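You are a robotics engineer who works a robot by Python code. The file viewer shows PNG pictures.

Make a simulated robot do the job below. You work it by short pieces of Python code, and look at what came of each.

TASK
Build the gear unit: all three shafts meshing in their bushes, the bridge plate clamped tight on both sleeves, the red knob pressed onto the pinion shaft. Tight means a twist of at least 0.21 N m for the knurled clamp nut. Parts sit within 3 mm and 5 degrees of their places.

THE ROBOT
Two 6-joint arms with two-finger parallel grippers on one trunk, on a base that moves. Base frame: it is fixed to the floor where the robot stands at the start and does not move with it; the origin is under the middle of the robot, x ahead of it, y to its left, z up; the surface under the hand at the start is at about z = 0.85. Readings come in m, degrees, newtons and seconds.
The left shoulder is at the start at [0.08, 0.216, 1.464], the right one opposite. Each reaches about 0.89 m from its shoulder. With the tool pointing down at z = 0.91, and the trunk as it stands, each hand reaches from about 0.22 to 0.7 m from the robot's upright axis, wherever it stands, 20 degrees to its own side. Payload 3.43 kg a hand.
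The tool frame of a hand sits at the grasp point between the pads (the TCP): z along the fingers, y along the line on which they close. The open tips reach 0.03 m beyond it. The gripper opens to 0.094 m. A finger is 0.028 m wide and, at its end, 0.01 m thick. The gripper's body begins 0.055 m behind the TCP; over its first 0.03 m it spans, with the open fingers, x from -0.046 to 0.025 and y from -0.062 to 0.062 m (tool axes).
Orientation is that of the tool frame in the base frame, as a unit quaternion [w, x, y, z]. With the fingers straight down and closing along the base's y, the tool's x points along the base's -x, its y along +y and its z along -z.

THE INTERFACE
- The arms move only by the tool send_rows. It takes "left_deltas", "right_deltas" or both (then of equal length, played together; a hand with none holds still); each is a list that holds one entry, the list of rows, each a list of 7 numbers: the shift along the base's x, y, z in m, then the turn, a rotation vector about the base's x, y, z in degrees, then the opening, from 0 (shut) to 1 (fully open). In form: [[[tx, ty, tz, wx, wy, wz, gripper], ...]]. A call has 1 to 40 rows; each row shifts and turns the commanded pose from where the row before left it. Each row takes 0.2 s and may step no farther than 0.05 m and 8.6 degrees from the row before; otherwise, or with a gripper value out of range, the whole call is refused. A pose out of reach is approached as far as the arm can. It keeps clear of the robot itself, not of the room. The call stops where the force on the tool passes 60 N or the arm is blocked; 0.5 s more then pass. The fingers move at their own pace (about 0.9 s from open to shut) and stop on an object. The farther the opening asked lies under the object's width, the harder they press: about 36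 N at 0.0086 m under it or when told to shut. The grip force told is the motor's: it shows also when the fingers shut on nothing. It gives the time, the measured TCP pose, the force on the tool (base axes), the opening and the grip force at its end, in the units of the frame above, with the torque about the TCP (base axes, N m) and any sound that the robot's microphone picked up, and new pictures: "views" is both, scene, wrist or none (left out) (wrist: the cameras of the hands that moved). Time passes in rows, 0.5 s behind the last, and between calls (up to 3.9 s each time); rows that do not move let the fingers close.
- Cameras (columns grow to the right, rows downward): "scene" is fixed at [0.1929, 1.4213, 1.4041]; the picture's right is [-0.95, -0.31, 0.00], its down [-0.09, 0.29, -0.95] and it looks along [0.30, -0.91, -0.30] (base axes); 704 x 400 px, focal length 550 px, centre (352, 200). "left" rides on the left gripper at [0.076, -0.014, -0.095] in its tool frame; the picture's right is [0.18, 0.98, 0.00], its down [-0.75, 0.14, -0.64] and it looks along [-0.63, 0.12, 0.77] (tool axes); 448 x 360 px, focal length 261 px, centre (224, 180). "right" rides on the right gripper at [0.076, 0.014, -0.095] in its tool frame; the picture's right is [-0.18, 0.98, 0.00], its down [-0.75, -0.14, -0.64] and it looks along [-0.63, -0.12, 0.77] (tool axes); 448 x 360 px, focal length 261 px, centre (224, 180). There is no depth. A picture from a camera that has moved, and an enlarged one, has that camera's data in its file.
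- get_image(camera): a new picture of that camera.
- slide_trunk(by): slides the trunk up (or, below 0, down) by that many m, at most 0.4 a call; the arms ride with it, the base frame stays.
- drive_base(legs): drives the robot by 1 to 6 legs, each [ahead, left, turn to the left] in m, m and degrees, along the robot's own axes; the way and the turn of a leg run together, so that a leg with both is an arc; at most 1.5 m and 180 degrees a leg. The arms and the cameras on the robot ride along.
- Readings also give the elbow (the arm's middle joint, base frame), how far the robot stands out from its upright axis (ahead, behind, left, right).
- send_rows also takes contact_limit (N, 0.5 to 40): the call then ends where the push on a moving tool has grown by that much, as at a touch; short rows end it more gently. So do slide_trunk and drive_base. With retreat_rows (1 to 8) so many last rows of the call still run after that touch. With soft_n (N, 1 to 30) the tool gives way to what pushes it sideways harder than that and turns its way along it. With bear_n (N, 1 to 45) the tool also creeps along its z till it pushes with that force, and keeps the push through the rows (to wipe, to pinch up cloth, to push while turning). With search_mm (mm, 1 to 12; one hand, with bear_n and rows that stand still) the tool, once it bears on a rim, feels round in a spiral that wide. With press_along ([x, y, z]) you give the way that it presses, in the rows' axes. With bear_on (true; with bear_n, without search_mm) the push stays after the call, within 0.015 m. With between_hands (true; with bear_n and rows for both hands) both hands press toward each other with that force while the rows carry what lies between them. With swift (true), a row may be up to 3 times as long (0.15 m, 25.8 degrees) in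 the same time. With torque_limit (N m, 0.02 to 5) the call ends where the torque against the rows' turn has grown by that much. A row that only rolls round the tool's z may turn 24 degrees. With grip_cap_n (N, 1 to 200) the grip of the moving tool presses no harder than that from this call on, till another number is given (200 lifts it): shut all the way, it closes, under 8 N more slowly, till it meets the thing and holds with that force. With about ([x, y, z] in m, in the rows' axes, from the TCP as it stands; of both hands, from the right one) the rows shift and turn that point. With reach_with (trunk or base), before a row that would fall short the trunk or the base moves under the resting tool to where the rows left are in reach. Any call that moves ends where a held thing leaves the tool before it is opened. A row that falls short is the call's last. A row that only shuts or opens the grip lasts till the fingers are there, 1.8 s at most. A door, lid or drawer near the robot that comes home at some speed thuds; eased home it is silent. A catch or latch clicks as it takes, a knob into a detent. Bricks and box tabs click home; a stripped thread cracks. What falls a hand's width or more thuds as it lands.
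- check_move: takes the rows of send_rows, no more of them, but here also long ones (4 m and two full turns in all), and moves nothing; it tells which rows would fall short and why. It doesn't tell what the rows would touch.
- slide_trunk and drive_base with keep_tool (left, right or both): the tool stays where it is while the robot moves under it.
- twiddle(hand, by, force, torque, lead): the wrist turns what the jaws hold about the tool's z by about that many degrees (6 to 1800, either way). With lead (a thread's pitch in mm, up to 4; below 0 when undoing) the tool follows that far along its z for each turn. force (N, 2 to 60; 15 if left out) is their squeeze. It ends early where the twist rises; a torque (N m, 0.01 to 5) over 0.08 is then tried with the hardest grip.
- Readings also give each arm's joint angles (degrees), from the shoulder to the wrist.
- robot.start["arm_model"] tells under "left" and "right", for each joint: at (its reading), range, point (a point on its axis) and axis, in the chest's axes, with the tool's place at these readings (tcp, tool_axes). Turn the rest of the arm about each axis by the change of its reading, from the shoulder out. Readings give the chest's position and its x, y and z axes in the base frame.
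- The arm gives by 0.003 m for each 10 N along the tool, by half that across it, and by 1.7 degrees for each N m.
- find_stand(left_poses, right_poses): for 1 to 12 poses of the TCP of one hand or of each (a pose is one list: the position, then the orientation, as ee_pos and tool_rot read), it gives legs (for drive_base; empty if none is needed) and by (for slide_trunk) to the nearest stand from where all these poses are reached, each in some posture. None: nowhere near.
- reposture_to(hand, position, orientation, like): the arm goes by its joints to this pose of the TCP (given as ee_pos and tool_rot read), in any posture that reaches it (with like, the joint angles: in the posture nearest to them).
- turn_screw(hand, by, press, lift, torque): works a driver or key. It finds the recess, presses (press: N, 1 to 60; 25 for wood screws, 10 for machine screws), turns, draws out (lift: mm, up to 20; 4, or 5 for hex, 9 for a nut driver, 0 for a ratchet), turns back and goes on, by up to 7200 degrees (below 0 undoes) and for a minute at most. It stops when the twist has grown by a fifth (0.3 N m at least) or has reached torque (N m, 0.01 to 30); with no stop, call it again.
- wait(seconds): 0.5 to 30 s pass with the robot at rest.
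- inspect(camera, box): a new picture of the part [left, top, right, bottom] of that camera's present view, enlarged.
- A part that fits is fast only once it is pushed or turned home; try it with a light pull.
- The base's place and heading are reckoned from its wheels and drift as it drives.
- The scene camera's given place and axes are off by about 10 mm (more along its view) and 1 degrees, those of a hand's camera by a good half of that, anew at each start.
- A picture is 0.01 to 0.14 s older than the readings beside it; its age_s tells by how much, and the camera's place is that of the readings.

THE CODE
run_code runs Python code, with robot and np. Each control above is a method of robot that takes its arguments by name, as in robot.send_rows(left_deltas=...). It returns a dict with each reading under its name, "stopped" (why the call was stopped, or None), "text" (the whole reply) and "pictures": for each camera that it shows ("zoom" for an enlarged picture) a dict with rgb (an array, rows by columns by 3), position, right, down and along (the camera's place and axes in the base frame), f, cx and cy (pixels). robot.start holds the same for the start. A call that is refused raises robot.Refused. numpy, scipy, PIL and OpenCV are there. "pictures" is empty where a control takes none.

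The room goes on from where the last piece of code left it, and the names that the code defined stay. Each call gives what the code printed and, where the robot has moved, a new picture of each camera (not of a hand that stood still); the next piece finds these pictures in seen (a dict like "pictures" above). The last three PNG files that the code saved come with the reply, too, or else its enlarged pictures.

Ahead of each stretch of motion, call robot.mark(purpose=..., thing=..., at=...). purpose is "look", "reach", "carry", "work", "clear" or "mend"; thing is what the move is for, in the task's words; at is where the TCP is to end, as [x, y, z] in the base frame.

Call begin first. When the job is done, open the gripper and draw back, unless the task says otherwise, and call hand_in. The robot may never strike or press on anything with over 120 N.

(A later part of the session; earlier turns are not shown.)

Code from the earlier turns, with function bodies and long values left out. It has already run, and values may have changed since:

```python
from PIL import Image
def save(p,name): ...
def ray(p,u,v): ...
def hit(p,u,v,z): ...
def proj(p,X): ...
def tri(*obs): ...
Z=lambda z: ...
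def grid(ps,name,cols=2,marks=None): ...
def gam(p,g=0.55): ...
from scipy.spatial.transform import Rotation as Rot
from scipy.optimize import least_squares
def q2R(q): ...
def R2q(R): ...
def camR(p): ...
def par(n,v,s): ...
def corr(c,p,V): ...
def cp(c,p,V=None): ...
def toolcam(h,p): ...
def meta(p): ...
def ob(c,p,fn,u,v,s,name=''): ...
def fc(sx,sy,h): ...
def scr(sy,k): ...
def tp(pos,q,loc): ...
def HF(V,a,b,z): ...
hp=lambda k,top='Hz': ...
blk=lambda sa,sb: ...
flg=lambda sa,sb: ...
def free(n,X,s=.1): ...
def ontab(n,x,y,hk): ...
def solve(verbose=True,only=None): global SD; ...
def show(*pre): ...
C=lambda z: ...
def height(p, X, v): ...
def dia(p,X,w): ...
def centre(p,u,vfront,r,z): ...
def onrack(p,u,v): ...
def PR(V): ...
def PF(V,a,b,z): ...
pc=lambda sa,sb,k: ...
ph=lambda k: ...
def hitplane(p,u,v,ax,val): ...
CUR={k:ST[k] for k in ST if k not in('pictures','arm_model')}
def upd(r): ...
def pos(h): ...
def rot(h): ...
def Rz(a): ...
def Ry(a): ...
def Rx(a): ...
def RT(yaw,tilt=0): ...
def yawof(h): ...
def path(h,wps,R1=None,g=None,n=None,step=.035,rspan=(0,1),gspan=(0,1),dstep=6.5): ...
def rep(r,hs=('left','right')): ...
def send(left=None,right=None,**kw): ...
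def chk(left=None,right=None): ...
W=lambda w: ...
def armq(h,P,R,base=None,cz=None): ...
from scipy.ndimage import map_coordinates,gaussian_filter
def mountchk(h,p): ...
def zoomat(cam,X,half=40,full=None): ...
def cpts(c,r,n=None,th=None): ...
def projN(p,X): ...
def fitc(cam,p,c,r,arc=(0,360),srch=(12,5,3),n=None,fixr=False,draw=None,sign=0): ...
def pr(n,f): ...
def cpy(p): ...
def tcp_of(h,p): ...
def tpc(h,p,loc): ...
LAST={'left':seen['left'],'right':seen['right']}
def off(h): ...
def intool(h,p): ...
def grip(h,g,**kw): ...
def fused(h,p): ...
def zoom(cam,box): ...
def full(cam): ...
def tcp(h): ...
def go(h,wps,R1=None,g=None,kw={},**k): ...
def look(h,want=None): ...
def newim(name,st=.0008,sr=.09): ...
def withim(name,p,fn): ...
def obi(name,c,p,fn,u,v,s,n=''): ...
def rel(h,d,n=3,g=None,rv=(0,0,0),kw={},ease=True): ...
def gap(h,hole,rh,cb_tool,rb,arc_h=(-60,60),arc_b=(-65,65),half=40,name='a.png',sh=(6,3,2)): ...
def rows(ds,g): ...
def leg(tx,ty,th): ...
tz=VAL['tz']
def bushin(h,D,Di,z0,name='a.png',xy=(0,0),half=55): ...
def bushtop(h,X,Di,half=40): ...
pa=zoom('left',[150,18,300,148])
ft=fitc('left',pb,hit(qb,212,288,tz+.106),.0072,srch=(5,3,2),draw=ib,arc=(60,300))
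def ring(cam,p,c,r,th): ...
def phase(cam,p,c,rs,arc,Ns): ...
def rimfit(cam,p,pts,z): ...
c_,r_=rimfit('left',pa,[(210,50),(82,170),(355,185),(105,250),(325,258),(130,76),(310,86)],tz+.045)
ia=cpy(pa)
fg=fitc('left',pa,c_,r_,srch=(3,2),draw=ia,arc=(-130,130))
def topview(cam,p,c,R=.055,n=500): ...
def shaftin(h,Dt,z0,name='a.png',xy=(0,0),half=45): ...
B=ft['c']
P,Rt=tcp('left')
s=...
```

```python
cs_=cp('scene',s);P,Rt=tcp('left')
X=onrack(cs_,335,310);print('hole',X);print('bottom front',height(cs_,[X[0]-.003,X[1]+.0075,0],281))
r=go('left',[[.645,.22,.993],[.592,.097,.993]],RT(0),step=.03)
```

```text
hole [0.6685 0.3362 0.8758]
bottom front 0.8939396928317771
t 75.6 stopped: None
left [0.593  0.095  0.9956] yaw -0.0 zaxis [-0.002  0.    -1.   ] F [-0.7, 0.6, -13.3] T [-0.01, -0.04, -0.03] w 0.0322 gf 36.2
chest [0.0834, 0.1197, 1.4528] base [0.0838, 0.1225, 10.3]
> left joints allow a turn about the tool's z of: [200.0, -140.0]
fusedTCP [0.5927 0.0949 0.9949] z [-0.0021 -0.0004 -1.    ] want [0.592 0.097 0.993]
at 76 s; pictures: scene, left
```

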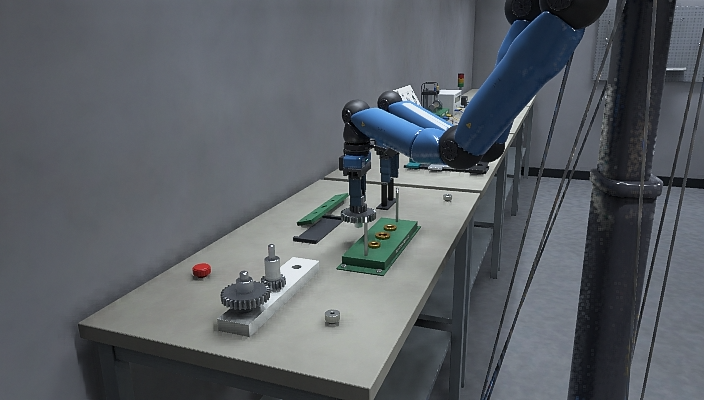

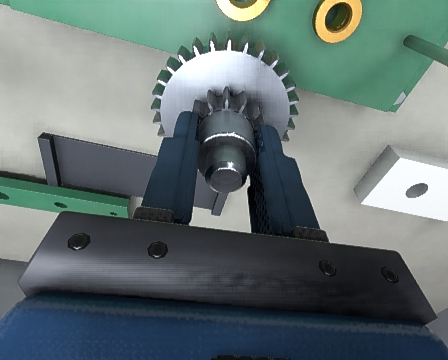

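```python
ql=cp('left',LAST['left']);ZB=.8828
fS_=bushtop('left',hit(ql,338,17,ZB),.0189,30);pr('S',fS_)
pz=zoom('left',[205,0,285,64]);im=cpy(pz);c0=fS_['c']+[-.0046,-.0692,0]
fLo=fitc('left',pz,c0,.01965,arc=(100,260),srch=(12,6,3),fixr=True,draw=im);pr('L outer',fLo)
def axis(h,zt,zg,rg,Dt,arc=(-100,100)):
    P,Rt=tcp(h);f=shaftin(h,Dt,zt,'t.png');t=Rt.T@(f['c']-P)
    c0=P+Rt@np.array([t[0],t[1],zg]);p=zoomat(h,c0,75,LAST[h]);im=cpy(p)
    g=fitc(h,p,c0,rg,srch=(5,3,2),arc=arc,draw=im,n=-Rt[:,2]);gt=Rt.T@(g['c']-P);print('gear in tool',gt,'D %.2f res %.2f'%(g['r']*2000,g['res']))
    return t,gt,im,g
t_,g_,im2,gg=axis('left',-.007,.054,.0412,.0150)
grid([{'rgb':im},{'rgb':im2}],'a.png')
s=zoom('scene',[325,190,425,270]);save(s,'s.png')
```

```text
S [0.5306 0.1637 0.8828] D 18.79 res 0.02
L outer [0.5256 0.0944 0.8828] D 39.30 res 0.23
top in tool [ 0.0007  0.0002 -0.007 ] world [0.592  0.0951 1.0019] D 15.02 res 0.25
gear in tool [ 0.0005 -0.      0.054 ] D 82.45 res 0.20
at 76 s; pictures: t.png, a.png, s.png
```

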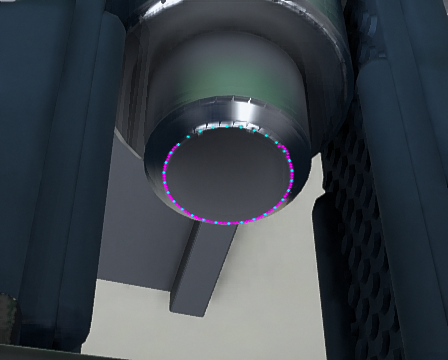

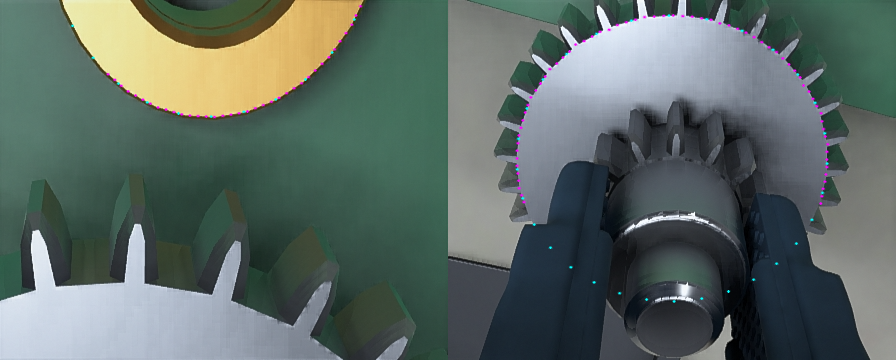

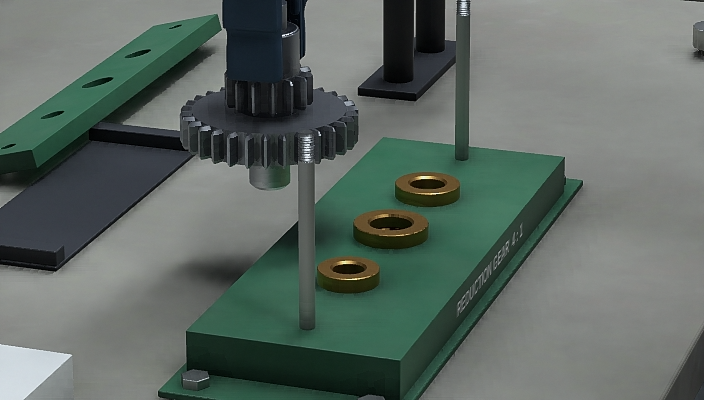

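```python
BL=np.array([.5258,.0945,ZB]);BS=fS_['c'].copy();BM=BL+[-.0039,-.0658,0]
bot=np.array([.0004,-.0001,.096])
def relp(h,wps,n=None,g=None,kw={},R1=None,**k):
    P=pos(h);r=send(**{h:path(h,[P+np.array(w) for w in wps],R1,g,n=n,**k)},**kw);look(h);return r
P,Rt=tcp('left');d=BL+[0,0,.005]-(P+Rt@bot);print(d)
r=relp('left',[[d[0]*.75,d[1]*.75,d[2]*.3],d],n=6)
P,Rt=tcp('left');print('bottom',P+Rt@bot)
pz1=zoomat('left',BS,40,LAST['left']);pz2=zoomat('left',BM,40,LAST['left']);i1,i2=cpy(pz1),cpy(pz2)
fa=fitc('left',pz1,BS,.0094,srch=(10,5,3),draw=i1,fixr=True);pr('S',fa)
fb=fitc('left',pz2,BM,.0109,srch=(10,5,3),draw=i2,fixr=True);pr('M',fb)
grid([{'rgb':i1},{'rgb':i2}],'a.png')
s=zoom('scene',[350,205,420,255]);save(s,'s.png')
```

```text
[-0.0663 -0.0003 -0.0111]
t 77.2 stopped: None
left [0.5254 0.0951 0.9817] yaw -0.0 zaxis [-0.002  0.    -1.   ] F [-0.2, 0.0, -12.7] T [-0.01, -0.01, 0.01] w 0.0322 gf 36.3
chest [0.0823, 0.1199, 1.4525] base [0.0837, 0.1226, 10.3]
> left joints allow a turn about the tool's z of: [200.0, -140.0]
fusedTCP [0.5252 0.095  0.9819] z [-0.0018 -0.0004 -1.    ] want None
bottom [0.5246 0.0949 0.8859]
S [0.5308 0.1629 0.8828] D 18.80 res 0.25
M [0.5214 0.0289 0.8828] D 21.80 res 0.26
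at 77 s; pictures: scene, left, a.png, s.png
```

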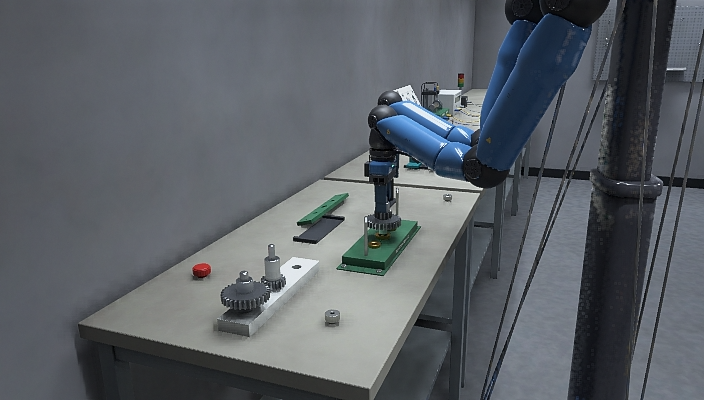

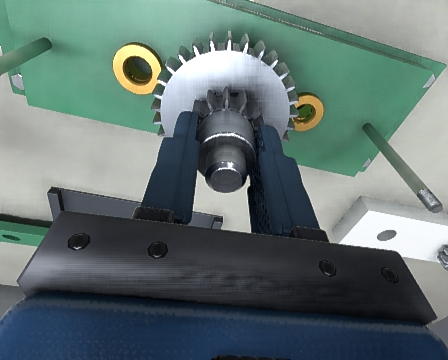

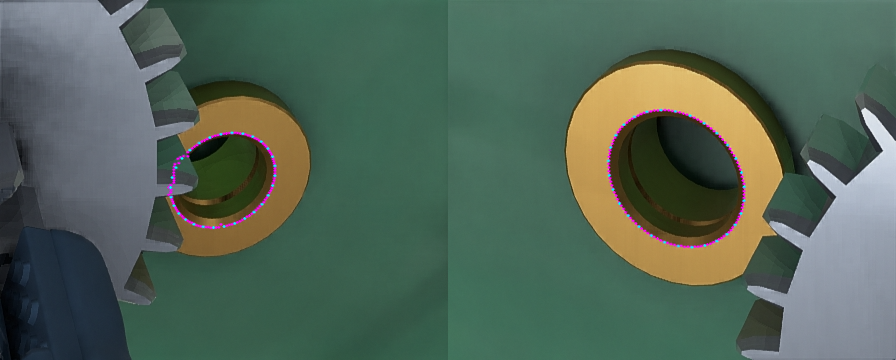

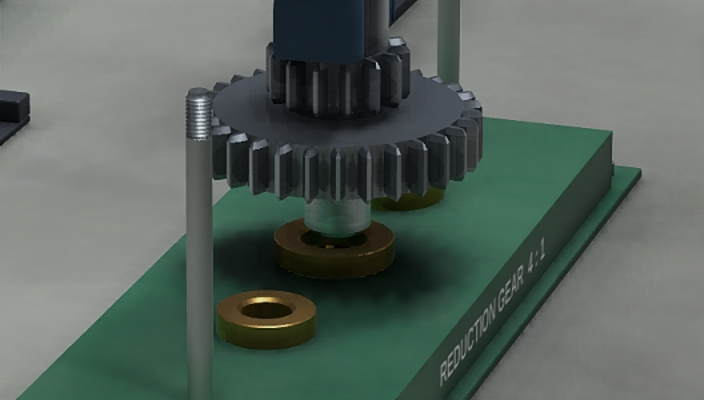

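```python
r=send(left=rows([[.0011,-.0004,-.001]]+[[0,0,-.0042]]*7,0),contact_limit=14);look('left')
s=zoom('scene',[350,205,420,255]);save(s,'s.png')
```

```text
t 78.5 stopped: stopped in row 4 (left hand): the force on the tool changed by as much as was asked; the commanded pose now lies on the row's line, as far along as the tool got
left [0.5255 0.0938 0.9779] yaw -0.0 zaxis [-0.002  0.    -1.   ] F [0.3, 0.3, -12.4] T [0.02, -0.02, 0.02] w 0.0324 gf 35.8
chest [0.0831, 0.1198, 1.4528] base [0.0838, 0.1225, 10.3]
> left joints allow a turn about the tool's z of: [200.0, -140.0]
> stopped in row 4 (left hand): the force on the tool changed by as much as was asked; the commanded pose now lies on the row's line, as far along as the tool got
fusedTCP [0.526  0.0938 0.9773] z [-0.0027  0.     -1.    ] want None
at 78 s; pictures: scene, left, s.png
```

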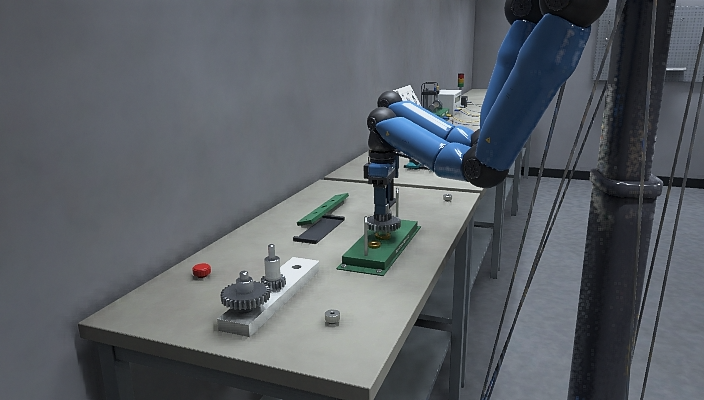

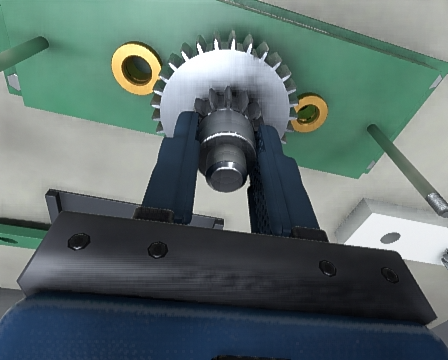

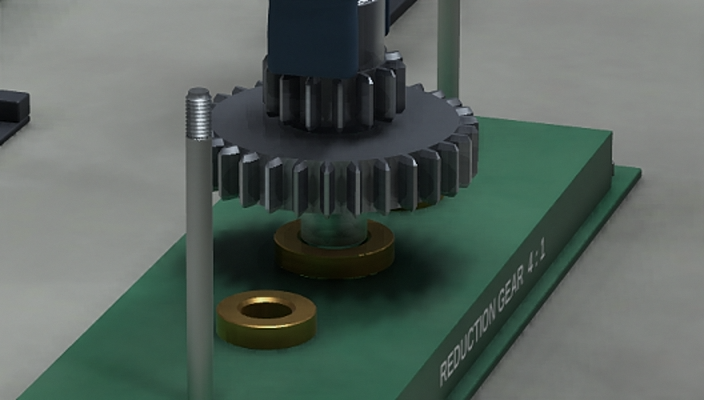

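```python
t_,g_,im2,gg=axis('left',-.007,.054,.0412,.0150)
def neigh():
    pz1=zoomat('left',BS,40,LAST['left']);pz2=zoomat('left',BM,40,LAST['left'])
    fa=fitc('left',pz1,BS,.0094,srch=(10,5,3),fixr=True);pr('S',fa)
    fb=fitc('left',pz2,BM,.0109,srch=(10,5,3),fixr=True);pr('M',fb)
    return fb['c']+(fa['c']-fb['c'])*66/135
Lc_=neigh();P,Rt=tcp('left');bot=g_+(g_-t_)*(.042/.061);print('L',Lc_,'bottom',P+Rt@bot,bot)
Image.fromarray(im2).save('a.png')
s=zoom('scene',[368,222,398,242]);save(gam(s,.6),'s.png')
```

```text
top in tool [ 0.001   0.0003 -0.007 ] world [0.5251 0.0941 0.9843] D 15.06 res 0.22
gear in tool [ 0.0008 -0.0001  0.054 ] D 82.64 res 0.21
S [0.5299 0.1631 0.8828] D 18.80 res 0.01
M [0.5205 0.0284 0.8828] D 21.80 res 0.01
L [0.5251 0.0942 0.8828] bottom [0.5251 0.0934 0.8813] [ 0.0007 -0.0005  0.096 ]
at 78 s; pictures: t.png, a.png, s.png
```

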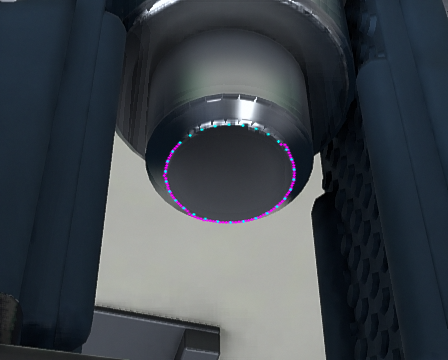

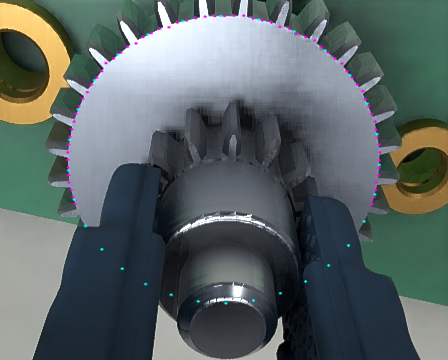

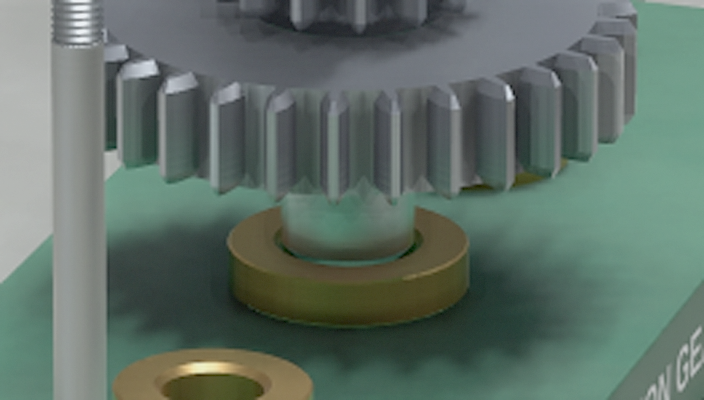

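```python
r=send(left=rows([[0,.0008,0],[0,0,-.001],[0,0,-.0015],[0,0,-.002]]+[[0,0,-.0035]]*6,0),contact_limit=14);look('left')
s=zoom('scene',[350,205,420,255]);save(s,'s.png')
```

```text
t 81.3 stopped: stopped in row 10 (left hand): the force on the tool changed by as much as was asked; the commanded pose now lies on the row's line, as far along as the tool got
left [0.5271 0.0951 0.9574] yaw -0.0 zaxis [-0.004  0.004 -1.   ] F [0.4, -0.6, -10.9] T [0.0, -0.01, 0.0] w 0.0324 gf 36.3
chest [0.0821, 0.119, 1.4524] base [0.0838, 0.1225, 10.3]
> left joints allow a turn about the tool's z of: [200.0, -140.0]
> stopped in row 10 (left hand): the force on the tool changed by as much as was asked; the commanded pose now lies on the row's line, as far along as the tool got
fusedTCP [0.5264 0.0952 0.9578] z [-0.0027  0.0042 -1.    ] want None
at 81 s; pictures: scene, left, s.png
```

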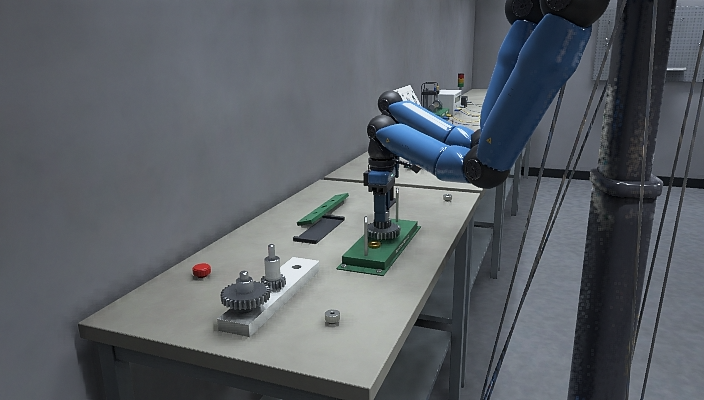

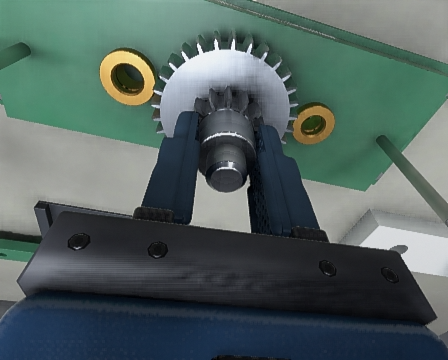

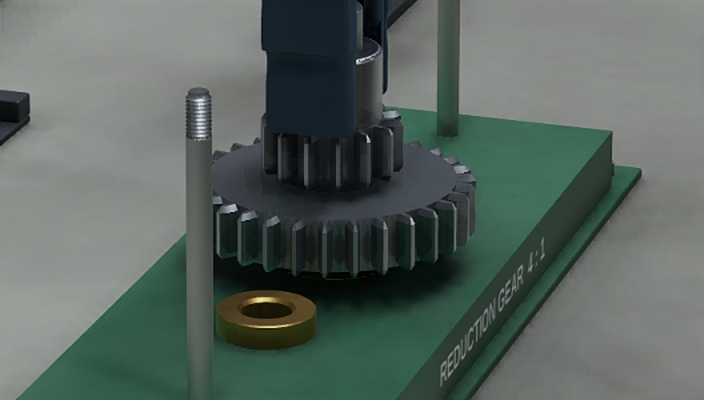

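```python
robot.mark(purpose='clear',thing='compound shaft',at=[.526,.095,.958])
r=grip('left',W(.056));look('left')
P,Rt=tcp('left');ZC=tz+.045+.0073
t_,g_,im2,gC=axis('left',P[2]-(tz+.106+.0073),P[2]-ZC,.0412,.0150);print(gC['c'])
phC=phase('left',gC['p'],gC['c'],[gC['r']+.001,gC['r']+.002],(100,260),[30]);print(phC)
cs0=np.array([*gC['c'][:2],tz+.066+.0073]);pzs=zoomat('left',cs0,40,LAST['left']);phS=phase('left',pzs,cs0,[.0185,.0195],(125,235),[14]);print(phS)
grid([{'rgb':topview('left',gC['p'],gC['c'])},{'rgb':topview('left',pzs,cs0,.03)}],'a.png')
robot.mark(purpose='reach',thing='pinion shaft',at=[.679,.445,.95])
r=go('left',[[.545,.097,.99],[.62,.2,1.015],[.677,.444,1.02]],RT(0),step=.04)
```

```text
t 82.8 stopped: None
left [0.5282 0.0966 0.956 ] yaw 0.1 zaxis [-0.004  0.004 -1.   ] F [0.1, 0.0, -0.1] T [-0.01, -0.01, 0.01] w 0.0565 gf 0.1
chest [0.0816, 0.1192, 1.4525] base [0.0838, 0.1226, 10.3]
> left joints allow a turn about the tool's z of: [200.0, -140.0]
fusedTCP [0.5274 0.0962 0.9561] z [-0.0023  0.0034 -1.    ] want None
top in tool [ 0.0008 -0.0016 -0.0077] world [0.5266 0.0946 0.9639] D 15.05 res 0.26
gear in tool [ 0.0007 -0.0019  0.0533] D 82.55 res 0.22
[0.5265 0.0944 0.9029]
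[(30, np.float64(15.8), np.float64(5.3))]
[(14, np.float64(2.3), np.float64(5.9))]
t 86.2 stopped: None
left [0.6762 0.4464 1.0187] yaw -0.0 zaxis [ 0.006 -0.006 -1.   ] F [-0.1, -1.0, -0.5] T [0.0, -0.02, 0.02] w 0.0565 gf 0.1
chest [0.0817, 0.119, 1.4525] base [0.0838, 0.1225, 10.3]
> left joints allow a turn about the tool's z of: [160.0, -180.0]
fusedTCP [0.676  0.4469 1.0183] z [ 0.0073 -0.0062 -1.    ] want [0.677 0.444 1.02 ]
at 86 s; pictures: scene, left, t.png, a.png
```

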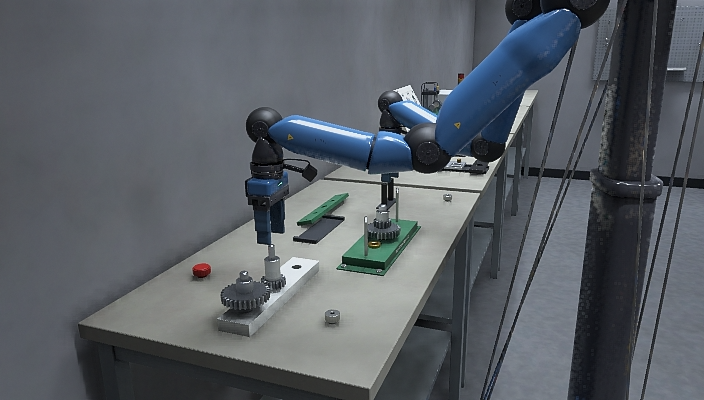

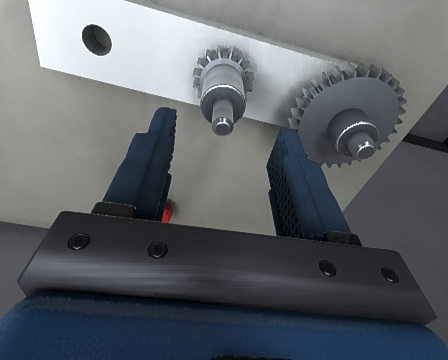

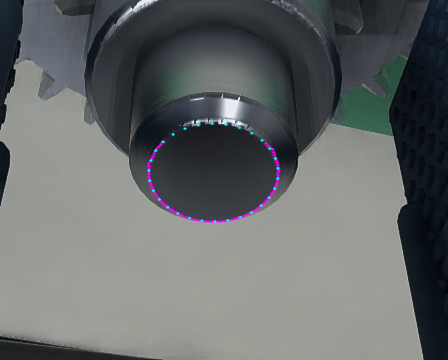

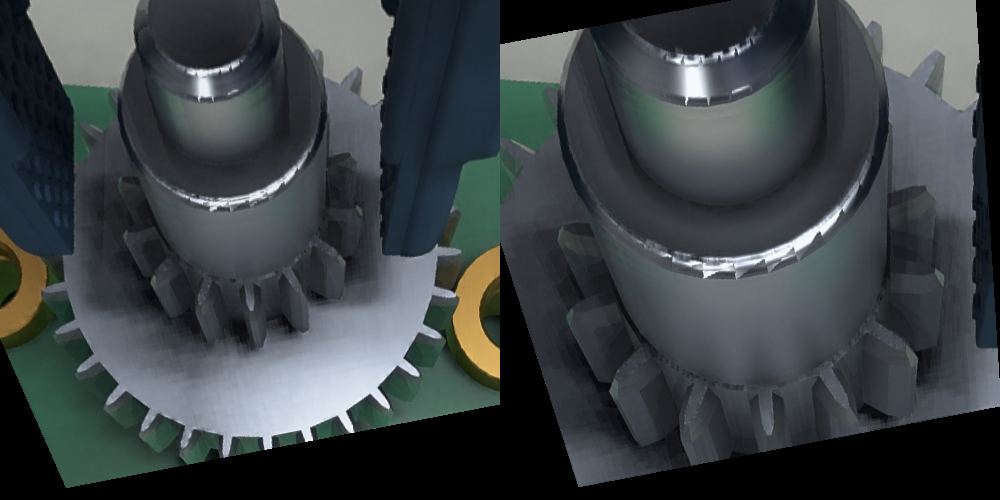

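```python
ql=cp('left',LAST['left']);pa=zoom('left',[165,40,285,140]);qa=cp('left',pa);ia=cpy(pa)
fp=fitc('left',pa,hit(ql,222.5,128,tz+.121),.0042,srch=(8,4,2),arc=(60,300),draw=ia);pr('pin top',fp)
cg=np.array([*fp['c'][:2],tz+.045])
print(phase('left',pa,cg,[.0212,.022,.023],(100,260),range(14,19)))
pb=zoom('left',[285,55,425,175]);ib=cpy(pb)
fo=fitc('left',pb,hit(ql,366,152,tz+.106),.0058,srch=(8,4,2),arc=(60,300),draw=ib);pr('out top',fo)
fog=fitc('left',pb,[*fo['c'][:2],tz+.066],.0412,srch=(6,3,2),arc=(-100,100),draw=ib);pr('out gear',fog)
print(phase('left',pb,fog['c'],[.0422,.0432],(130,300),range(28,33)))
grid([{'rgb':ia},{'rgb':topview('left',pa,cg,.035)},{'rgb':ib},{'rgb':topview('left',pb,fog['c'])}],'a.png')
```

```text
pin top [0.6787 0.4457 0.9716] D 9.09 res 0.30
[(14, np.float64(2.9), np.float64(20.9)), (15, np.float64(3.7), np.float64(8.2)), (16, np.float64(3.5), np.float64(19.8)), (17, np.float64(2.3), np.float64(9.2)), (18, np.float64(0.9), np.float64(1.6))]
out top [0.6865 0.5557 0.9566] D 11.39 res 0.30
out gear [0.6861 0.5551 0.9166] D 81.94 res 0.45
[(28, np.float64(1.9), np.float64(9.0)), (29, np.float64(2.0), np.float64(2.0)), (30, np.float64(2.8), np.float64(8.1)), (31, np.float64(2.8), np.float64(2.6)), (32, np.float64(2.0), np.float64(8.4))]
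at 86 s; pictures: a.png
```

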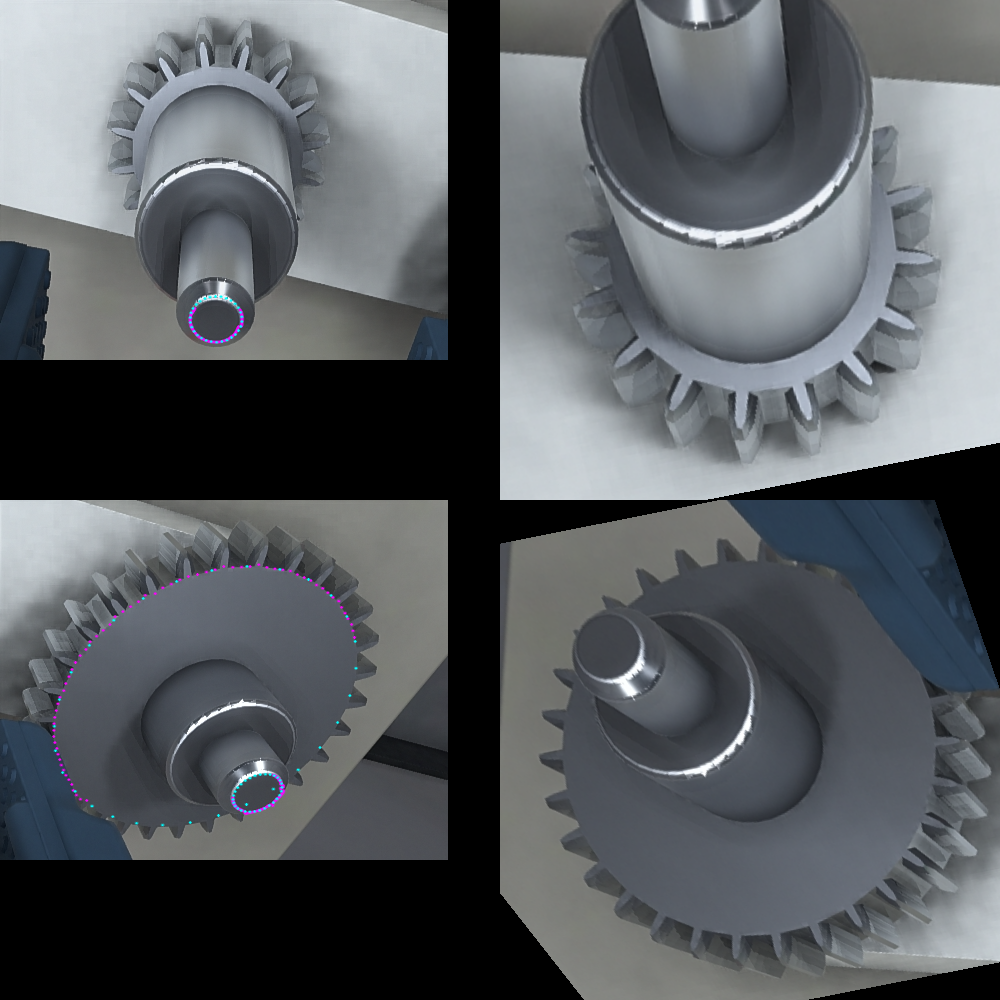

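```python
CMD={h:[tcp(h)[0].copy(),tcp(h)[1].copy()] for h in('left','right')}
CMD['left']=[np.array([.6765,.4455,1.019]),Rot.from_matrix([tcp('left')[1],RT(0)],).mean(weights=[.6,.4]).as_matrix()]
_send=send
def send(left=None,right=None,**kw):
    r=_send(left,right,**kw)
    for h,x in(('left',left),('right',right)):
        if x is None: continue
        LAST[h]=full(h);P,Rt=tcp(h)
        if r.get('stopped') or any(k in kw for k in('bear_n','soft_n','reach_with')):
            CMD[h]=[P.copy(),Rt.copy()];continue
        Pc,Rc=CMD[h]
        for row in x: Pc=Pc+np.array(row[:3]);Rc=Rot.from_rotvec(row[3:6],degrees=True).as_matrix()@Rc
        CMD[h]=[Pc*.7+P*.3,Rot.from_matrix([Rc,Rt]).mean(weights=[.7,.3]).as_matrix()]
    return r
def resync(*hs):
    for h in hs or('left','right'): look(h);CMD[h]=[x.copy() for x in tcp(h)]
def rowsto(h,wps,R1=None,g=None,**k):
    Pc,Rc=CMD[h];o=Pc-pos(h);R1c=None if R1 is None else R1@Rc.T@rot(h)
    return path(h,[np.array(w)-o for w in wps],R1c,g,**k)
def go(h,wps,R1=None,g=None,kw={},**k):
    r=send(**{h:rowsto(h,wps,R1,g,**k)},**kw);P,Rt=tcp(h);print('fusedTCP',P,'z',Rt[:,2],'want',np.array(wps[-1]));return r
B=fp['c']
r=go('left',[[B[0],B[1],.99],[B[0],B[1],.949]],RT(0),n=6)
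P,Rt=tcp('left');f=shaftin('left',.009,P[2]-B[2],half=35)
```

```text
t 87.7 stopped: None
left [0.6783 0.4444 0.9489] yaw -0.0 zaxis [ 0.     0.002 -1.   ] F [-0.1, 0.2, 0.3] T [0.0, 0.0, 0.04] w 0.0565 gf 0.1
chest [0.082, 0.1191, 1.4525] base [0.0838, 0.1225, 10.3]
> left joints allow a turn about the tool's z of: [160.0, -180.0]
fusedTCP [0.6782 0.4444 0.948 ] z [-0.0004  0.0027 -1.    ] want [0.6787 0.4457 0.949 ]
top in tool [ 0.0001 -0.     -0.0235] world [0.6782 0.4444 0.9716] D 9.19 res 1.13
at 88 s; pictures: scene, left, a.png
```

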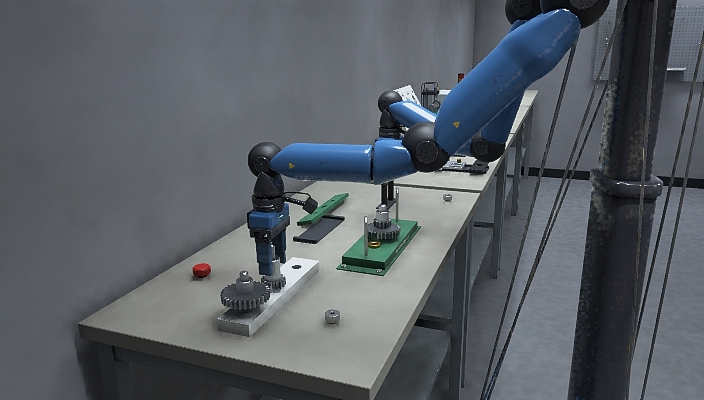

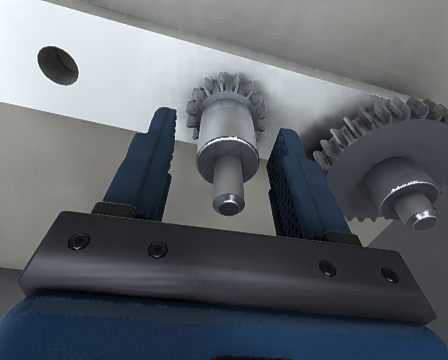

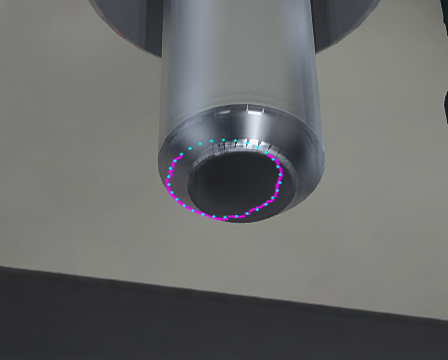

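```python
r=send(left=rows([[0,.0009,0]],W(.045))+rows([[0,0,0]],0))
Pg=tcp('left')[0].copy();print(Pg)
if .027<CUR['left_width']<.035:
    robot.mark(purpose='carry',thing='pinion shaft',at=[.531,.163,.956])
    r=rel('left',[0,0,.03],4)
    r=go('left',[[.672,.42,.992],[.635,.25,.993],[.575,.163,.993]],RT(4.7),step=.035)
```

```text
t 88.9 stopped: None
left [0.6775 0.4446 0.9482] yaw -0.0 zaxis [ 0.     0.002 -1.   ] F [0.7, 1.8, 0.6] T [-0.01, -0.05, -0.04] w 0.0323 gf 36.8
chest [0.0818, 0.1192, 1.4525] base [0.0838, 0.1226, 10.3]
> left joints allow a turn about the tool's z of: [160.0, -180.0]
[0.6779 0.4448 0.9477]
t 90.1 stopped: None
left [0.6784 0.4461 0.9788] yaw -0.0 zaxis [-0.002  0.002 -1.   ] F [0.5, 0.7, -5.6] T [0.0, -0.01, -0.01] w 0.0323 gf 36.4
chest [0.0837, 0.1206, 1.4528] base [0.0838, 0.1225, 10.3]
> left joints allow a turn about the tool's z of: [160.0, -180.0]
fusedTCP [0.6781 0.4456 0.9787] z [-0.0009  0.0033 -1.    ] want None
t 93.1 stopped: None
left [0.573  0.1643 0.9911] yaw 4.2 zaxis [ 0.0039  0.0021 -1.    ] F [-0.1, -0.5, -6.8] T [0.01, -0.01, 0.01] w 0.0323 gf 35.8
chest [0.0819, 0.1187, 1.4527] base [0.0837, 0.1225, 10.3]
> left joints allow a turn about the tool's z of: [190.0, -140.0]
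fusedTCP [0.5735 0.1638 0.9915] z [ 0.004   0.0013 -1.    ] want [0.575 0.163 0.993]
at 93 s; pictures: scene, left
```

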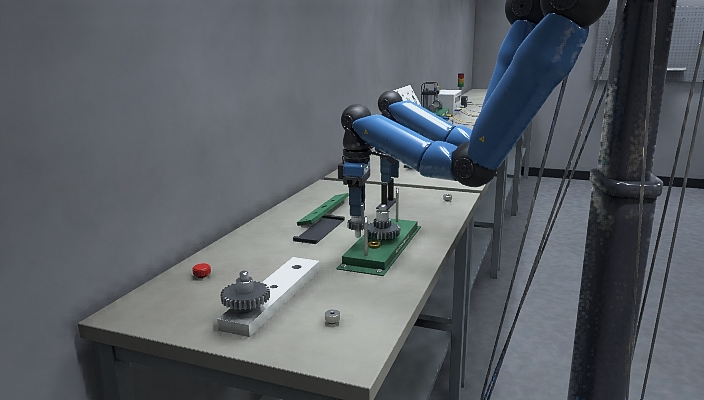

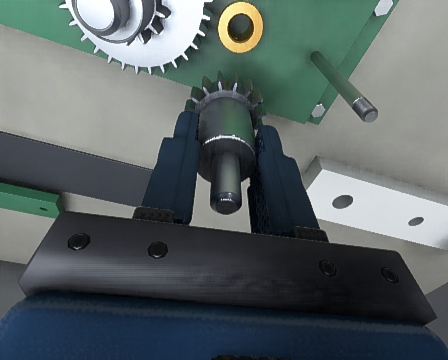

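```python
ql=cp('left',LAST['left']);P,Rt=tcp('left')
fS_=bushtop('left',hit(ql,241,27,ZB),.0189,28);pr('S',fS_)
zt=Pg[2]-(tz+.121);zg=Pg[2]-(tz+.045)
pt_=zoom('left',[195,175,257,225]);qt=cp('left',pt_);it=cpy(pt_)
c0=hit(ql,227,206,P[2]-zt);f=fitc('left',pt_,c0,.0068,srch=(12,6,3),arc=[(60,130),(230,300)],draw=it);pr('journal',f)
pg=zoom('left',[180,65,275,141]);ig=cpy(pg)
g=fitc('left',pg,P+Rt@[0,0,zg],.0203,srch=(6,3,2),arc=(-80,80),draw=ig,fixr=True);print('gear',Rt.T@(g['c']-P),g['res'])
print('pin phase',phase('left',pg,g['c'],[.0212,.022],(110,250),[16]))
pcg=zoom('left',[50,0,220,100]);ic=cpy(pcg)
gc=fitc('left',pcg,[.5262,.0945,ZC],.04125,srch=(8,4,2),arc=(-170,170),draw=ic,fixr=True);pr('comp',gc)
print('comp phase',phase('left',pcg,gc['c'],[.0425,.0435],(-20,120),[30]))
grid([{'rgb':it},{'rgb':ig},{'rgb':ic},{'rgb':topview('left',pg,g['c'],.035,360)}],'a.png')
```

```text
S [0.5307 0.1638 0.8828] D 18.76 res 0.03
journal [0.5703 0.1631 1.0154] D 13.54 res 0.37
gear [0.0001 0.0001 0.0522] 0.49523709504387414
pin phase [(16, np.float64(6.7), np.float64(0.5))]
comp [0.5266 0.0953 0.9029] D 82.50 res 0.24
code47:11: RuntimeWarning: Mean of empty slice
  th=np.arange(arc[0],arc[1],.25);v=np.nanmean([ring(cam,p,c,r,th) for r in rs],0);v=v-gaussian_filter(np.nan_to_num(v,nan=np.nanmean(v)),40);v=np.nan_to_num(v)*np.hanning(len(v))**.5
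comp phase [(30, np.float64(18.4), np.float64(5.4))]
at 93 s; pictures: a.png
```

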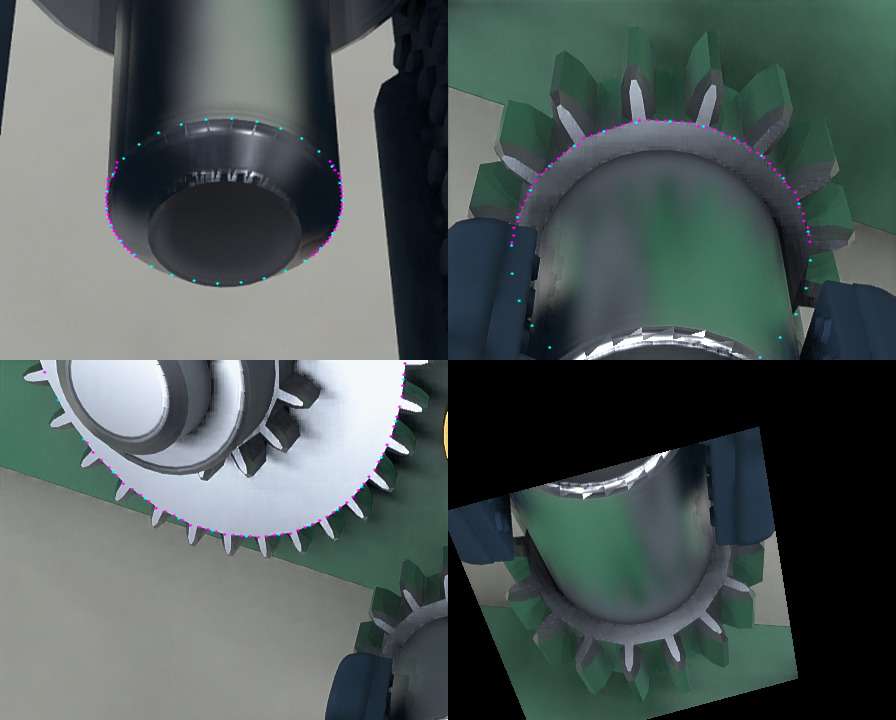

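```python
ttop=Rt.T@(hit(qt,224.5,234,P[2]-zt)-P);gt=Rt.T@(g['c']-P);print(ttop,gt)
zb=Pg[2]-.8535;bot=gt+(gt-ttop)*((zb-zg)/(zg-zt))*.5;bot[2]=zb;print(bot)
BS=fS_['c'].copy();GC=gc['c'].copy()
STUD1=hit(ql,369.5,116,tz+.1255);pzs=zoomat('left',STUD1,20,LAST['left']);fst=fitc('left',pzs,STUD1,.003,srch=(8,4,2));pr('stud1',fst);STUD1=fst['c']
R1=Rz(2)@Rt;R1=RT(np.degrees(np.arctan2(-R1[0,1],R1[1,1])))
T=BS+[0,0,.003]-R1@bot;print(T)
r=go('left',[[T[0]+.01,T[1],T[2]+.007],T],R1,n=5)
P,Rt=tcp('left');print('bottom',P+Rt@bot)
def refs(ga=(-170,-20)):
    pcg=zoomat('left',GC,75,LAST['left']);ic=cpy(pcg)
    gc=fitc('left',pcg,GC,.04125,srch=(6,3,2),arc=ga,draw=ic,fixr=True);print('comp shift',gc['c']-GC,gc['res'])
    return gc,ic
gc2,ic=refs((-100,60))
pzs=zoomat('left',STUD1,20,LAST['left']);ist=cpy(pzs);fst=fitc('left',pzs,STUD1,.003,srch=(14,6,3),draw=ist,fixr=True);print('stud shift',fst['c']-STUD1,fst['res'])
pg=zoom('left',[165,60,290,160]);grid([{'rgb':ic},{'rgb':ist},pg],'a.png')
s=zoom('scene',[355,222,403,256]);save(gam(s,.7),'s.png')
```

```text
[ 0.0007  0.0001 -0.0238] [0.0001 0.0001 0.0522]
[-0.0001  0.0001  0.0942]
stud1 [0.5337 0.2249 0.9761] D 5.82 res 1.16
[0.5307 0.1636 0.98  ]
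t 94.3 stopped: None
left [0.5324 0.163  0.98  ] yaw 6.1 zaxis [ 0.004   0.0002 -1.    ] F [0.1, 0.3, -5.5] T [0.0, -0.02, 0.01] w 0.0323 gf 36.0
chest [0.0815, 0.1185, 1.4527] base [0.0838, 0.1225, 10.3]
> left joints allow a turn about the tool's z of: [200.0, -140.0]
fusedTCP [0.5318 0.1629 0.98  ] z [ 0.0033  0.0012 -1.    ] want [0.5307 0.1636 0.98  ]
bottom [0.5322 0.1632 0.8858]
comp shift [ 0.0001 -0.      0.    ] 0.2506515731673619
stud shift [0.0005 0.0009 0.    ] 1.712444022607802
at 94 s; pictures: scene, left, a.png, s.png
```

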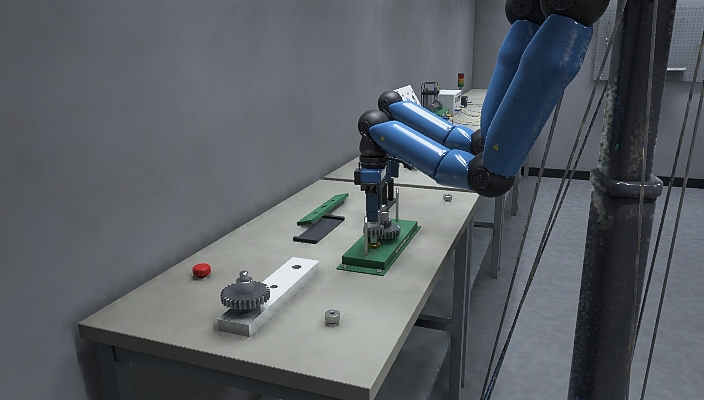

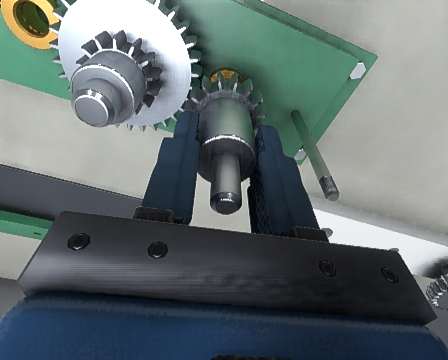

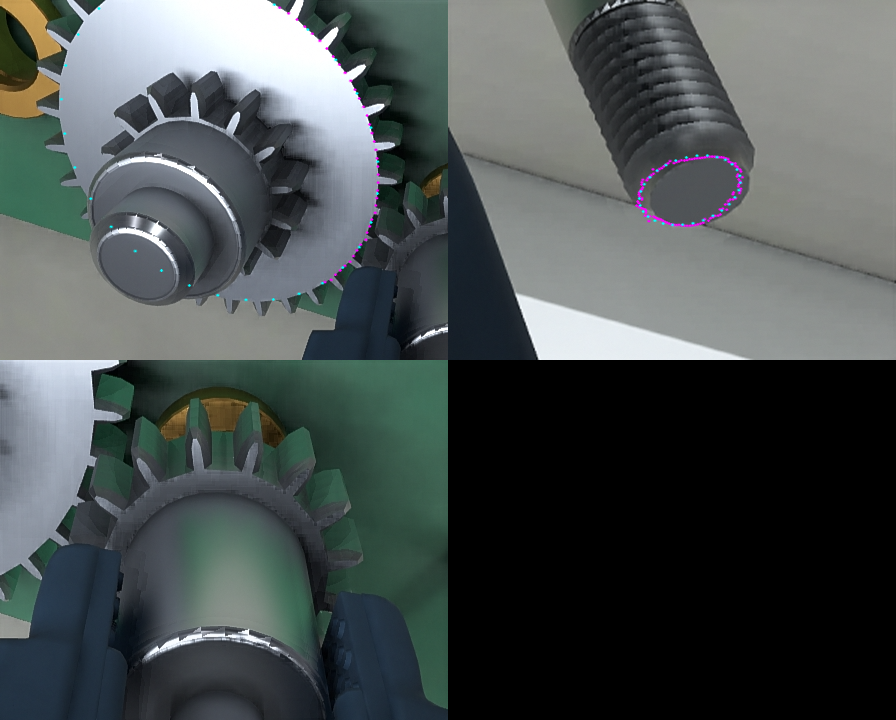

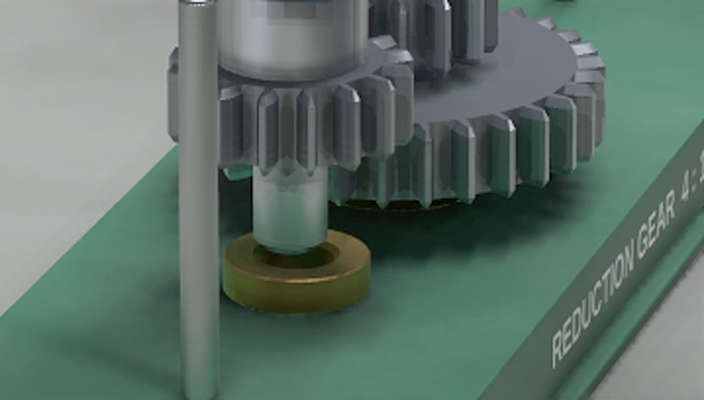

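```python
r=send(left=rows([[-.0015,.0006,-.0005],[0,0,-.0015],[0,0,-.0015],[0,0,-.002],[0,0,-.0025]]+[[0,0,-.003]]*7,0),contact_limit=9);print(tcp('left')[0])
s=zoom('scene',[355,215,411,255]);save(gam(s,.7),'s.png')
```

```text
t 97.0 stopped: None
left [0.5299 0.1638 0.9553] yaw 6.1 zaxis [ 0.0001 -0.002  -1.    ] F [-0.4, -1.8, 1.8] T [-0.05, 0.16, 0.01] w 0.0323 gf 36.0
chest [0.0802, 0.1188, 1.4519] base [0.0838, 0.1225, 10.3]
> left joints allow a turn about the tool's z of: [200.0, -140.0]
[0.5295 0.1638 0.9564]
at 97 s; pictures: scene, left, s.png
```

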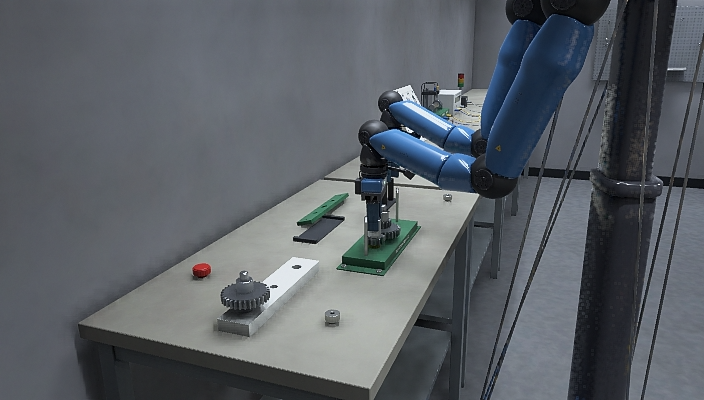

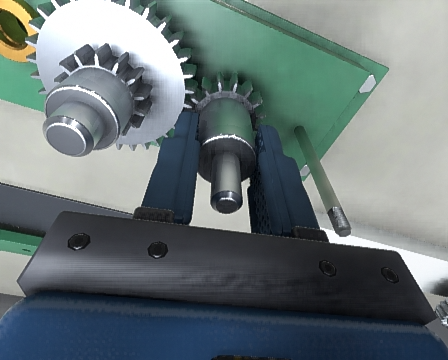

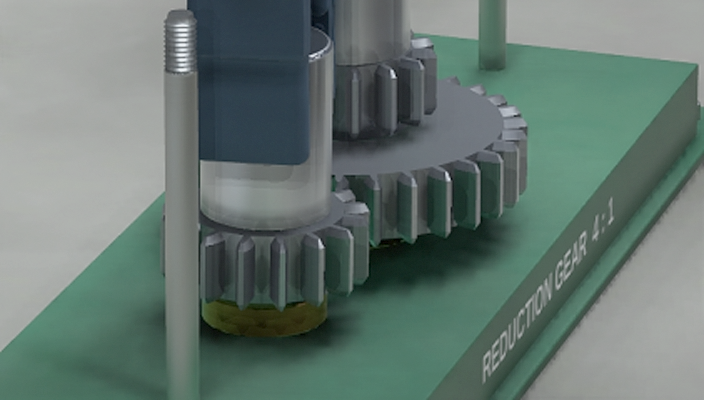

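```python
robot.mark(purpose='clear',thing='pinion shaft',at=[.53,.164,.956])
r=grip('left',W(.054))
gc2,ic=refs((-100,60));cs0=np.array([*gc2['c'][:2],tz+.066+.0073]);pzs=zoomat('left',cs0,45,LAST['left'])
print(gc2['c'],phase('left',gc2['p'],gc2['c'],[.0425,.0435],(60,200),[30]),phase('left',pzs,cs0,[.0185,.0195],(85,200),[14]))
pm=zoom('left',[150,55,275,155]);grid([{'rgb':topview('left',pzs,cs0,.03,448)},gam(pm,.7)],'a.png')
robot.mark(purpose='reach',thing='output shaft',at=[.686,.555,.95])
r=go('left',[[.555,.167,.99],[.625,.23,1.012],[.684,.553,1.01]],RT(0),W(.056),step=.04,rspan=(.2,1))
```

```text
t 98.7 stopped: None
left [0.5294 0.1632 0.9568] yaw 6.1 zaxis [ 0.  0. -1.] F [0.1, 0.7, 0.6] T [0.01, -0.01, 0.0] w 0.0542 gf 0.1
chest [0.0805, 0.1189, 1.4518] base [0.0838, 0.1225, 10.3]
> left joints allow a turn about the tool's z of: [200.0, -140.0]
comp shift [-0.0007 -0.0002  0.    ] 0.24989154614581113
[0.526  0.0951 0.9029] [(30, np.float64(16.2), np.float64(5.4))] [(14, np.float64(9.8), np.float64(6.7))]
t 102.3 stopped: None
left [0.6845 0.5552 1.0073] yaw 0.1 zaxis [ 0.002 -0.002 -1.   ] F [-0.5, -0.2, 0.1] T [-0.01, -0.02, -0.02] w 0.0551 gf 0.0
chest [0.0805, 0.1188, 1.4528] base [0.0837, 0.1225, 10.3]
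> left joints allow a turn about the tool's z of: [150.0, -190.0]
fusedTCP [0.6847 0.5557 1.0072] z [ 0.0014 -0.0011 -1.    ] want [0.684 0.553 1.01 ]
at 102 s; pictures: scene, left, a.png
```

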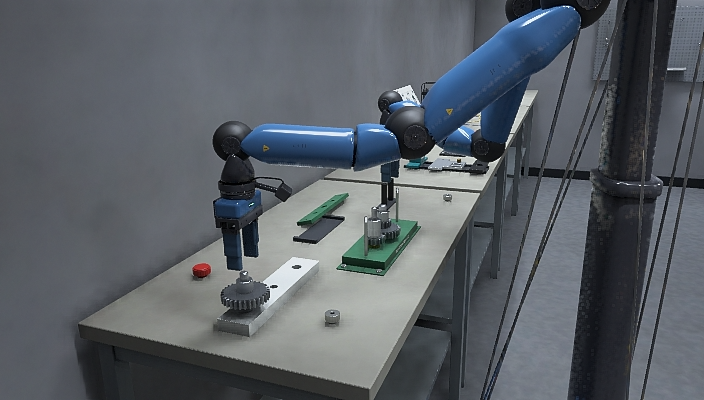

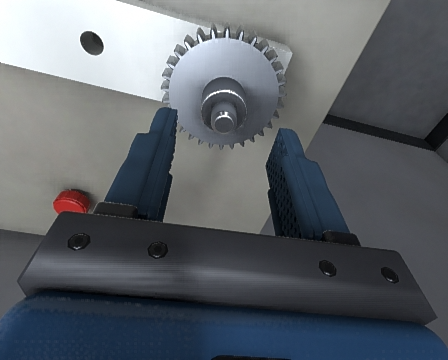

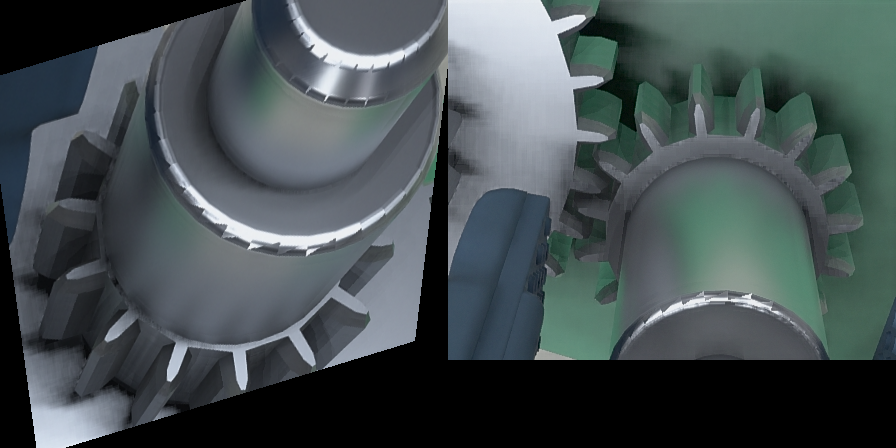

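```python
ql=cp('left',LAST['left']);pb=zoom('left',[145,20,305,150]);ib=cpy(pb)
fo=fitc('left',pb,hit(ql,224,124,tz+.106),.0058,srch=(5,3,2),arc=(60,300),draw=ib);pr('out top',fo)
fog=fitc('left',pb,[*fo['c'][:2],tz+.066],.0412,srch=(6,3,2),arc=(-130,130),draw=ib);pr('out gear',fog)
print(phase('left',pb,fog['c'],[.0422,.0432],(100,260),range(29,32)))
grid([{'rgb':ib},{'rgb':topview('left',pb,fog['c'],.055,360)}],'b.png')
B=(fo['c']+fog['c'])/2
r=go('left',[[B[0],B[1],.985],[B[0],B[1],.9505]],RT(0),n=5)
P,Rt=tcp('left');t_,g_,im2,gO=axis('left',P[2]-(tz+.106),P[2]-(tz+.066),.0412,.0118,arc=(-90,90));Image.fromarray(im2).save('a.png')
```

```text
out top [0.6864 0.5552 0.9566] D 11.52 res 0.08
out gear [0.6863 0.5552 0.9166] D 82.51 res 0.21
[(29, np.float64(8.0), np.float64(2.0)), (30, np.float64(8.0), np.float64(8.3)), (31, np.float64(5.8), np.float64(2.5))]
t 103.6 stopped: None
left [0.6869 0.554  0.9501] yaw 0.1 zaxis [ 0.002 -0.002 -1.   ] F [-0.6, -0.9, 0.8] T [0.03, -0.01, -0.02] w 0.0551 gf 0.0
chest [0.0809, 0.1197, 1.4529] base [0.0838, 0.1225, 10.3]
> left joints allow a turn about the tool's z of: [150.0, -190.0]
fusedTCP [0.6861 0.5543 0.9506] z [ 0.0024 -0.0013 -1.    ] want [0.6864 0.5552 0.9505]
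top in tool [-0.0015  0.0012 -0.0059] world [0.6876 0.5555 0.9566] D 11.77 res 0.37
gear in tool [-0.0013  0.0011  0.034 ] D 83.36 res 0.28
at 104 s; pictures: scene, left, b.png, t.png, a.png
```

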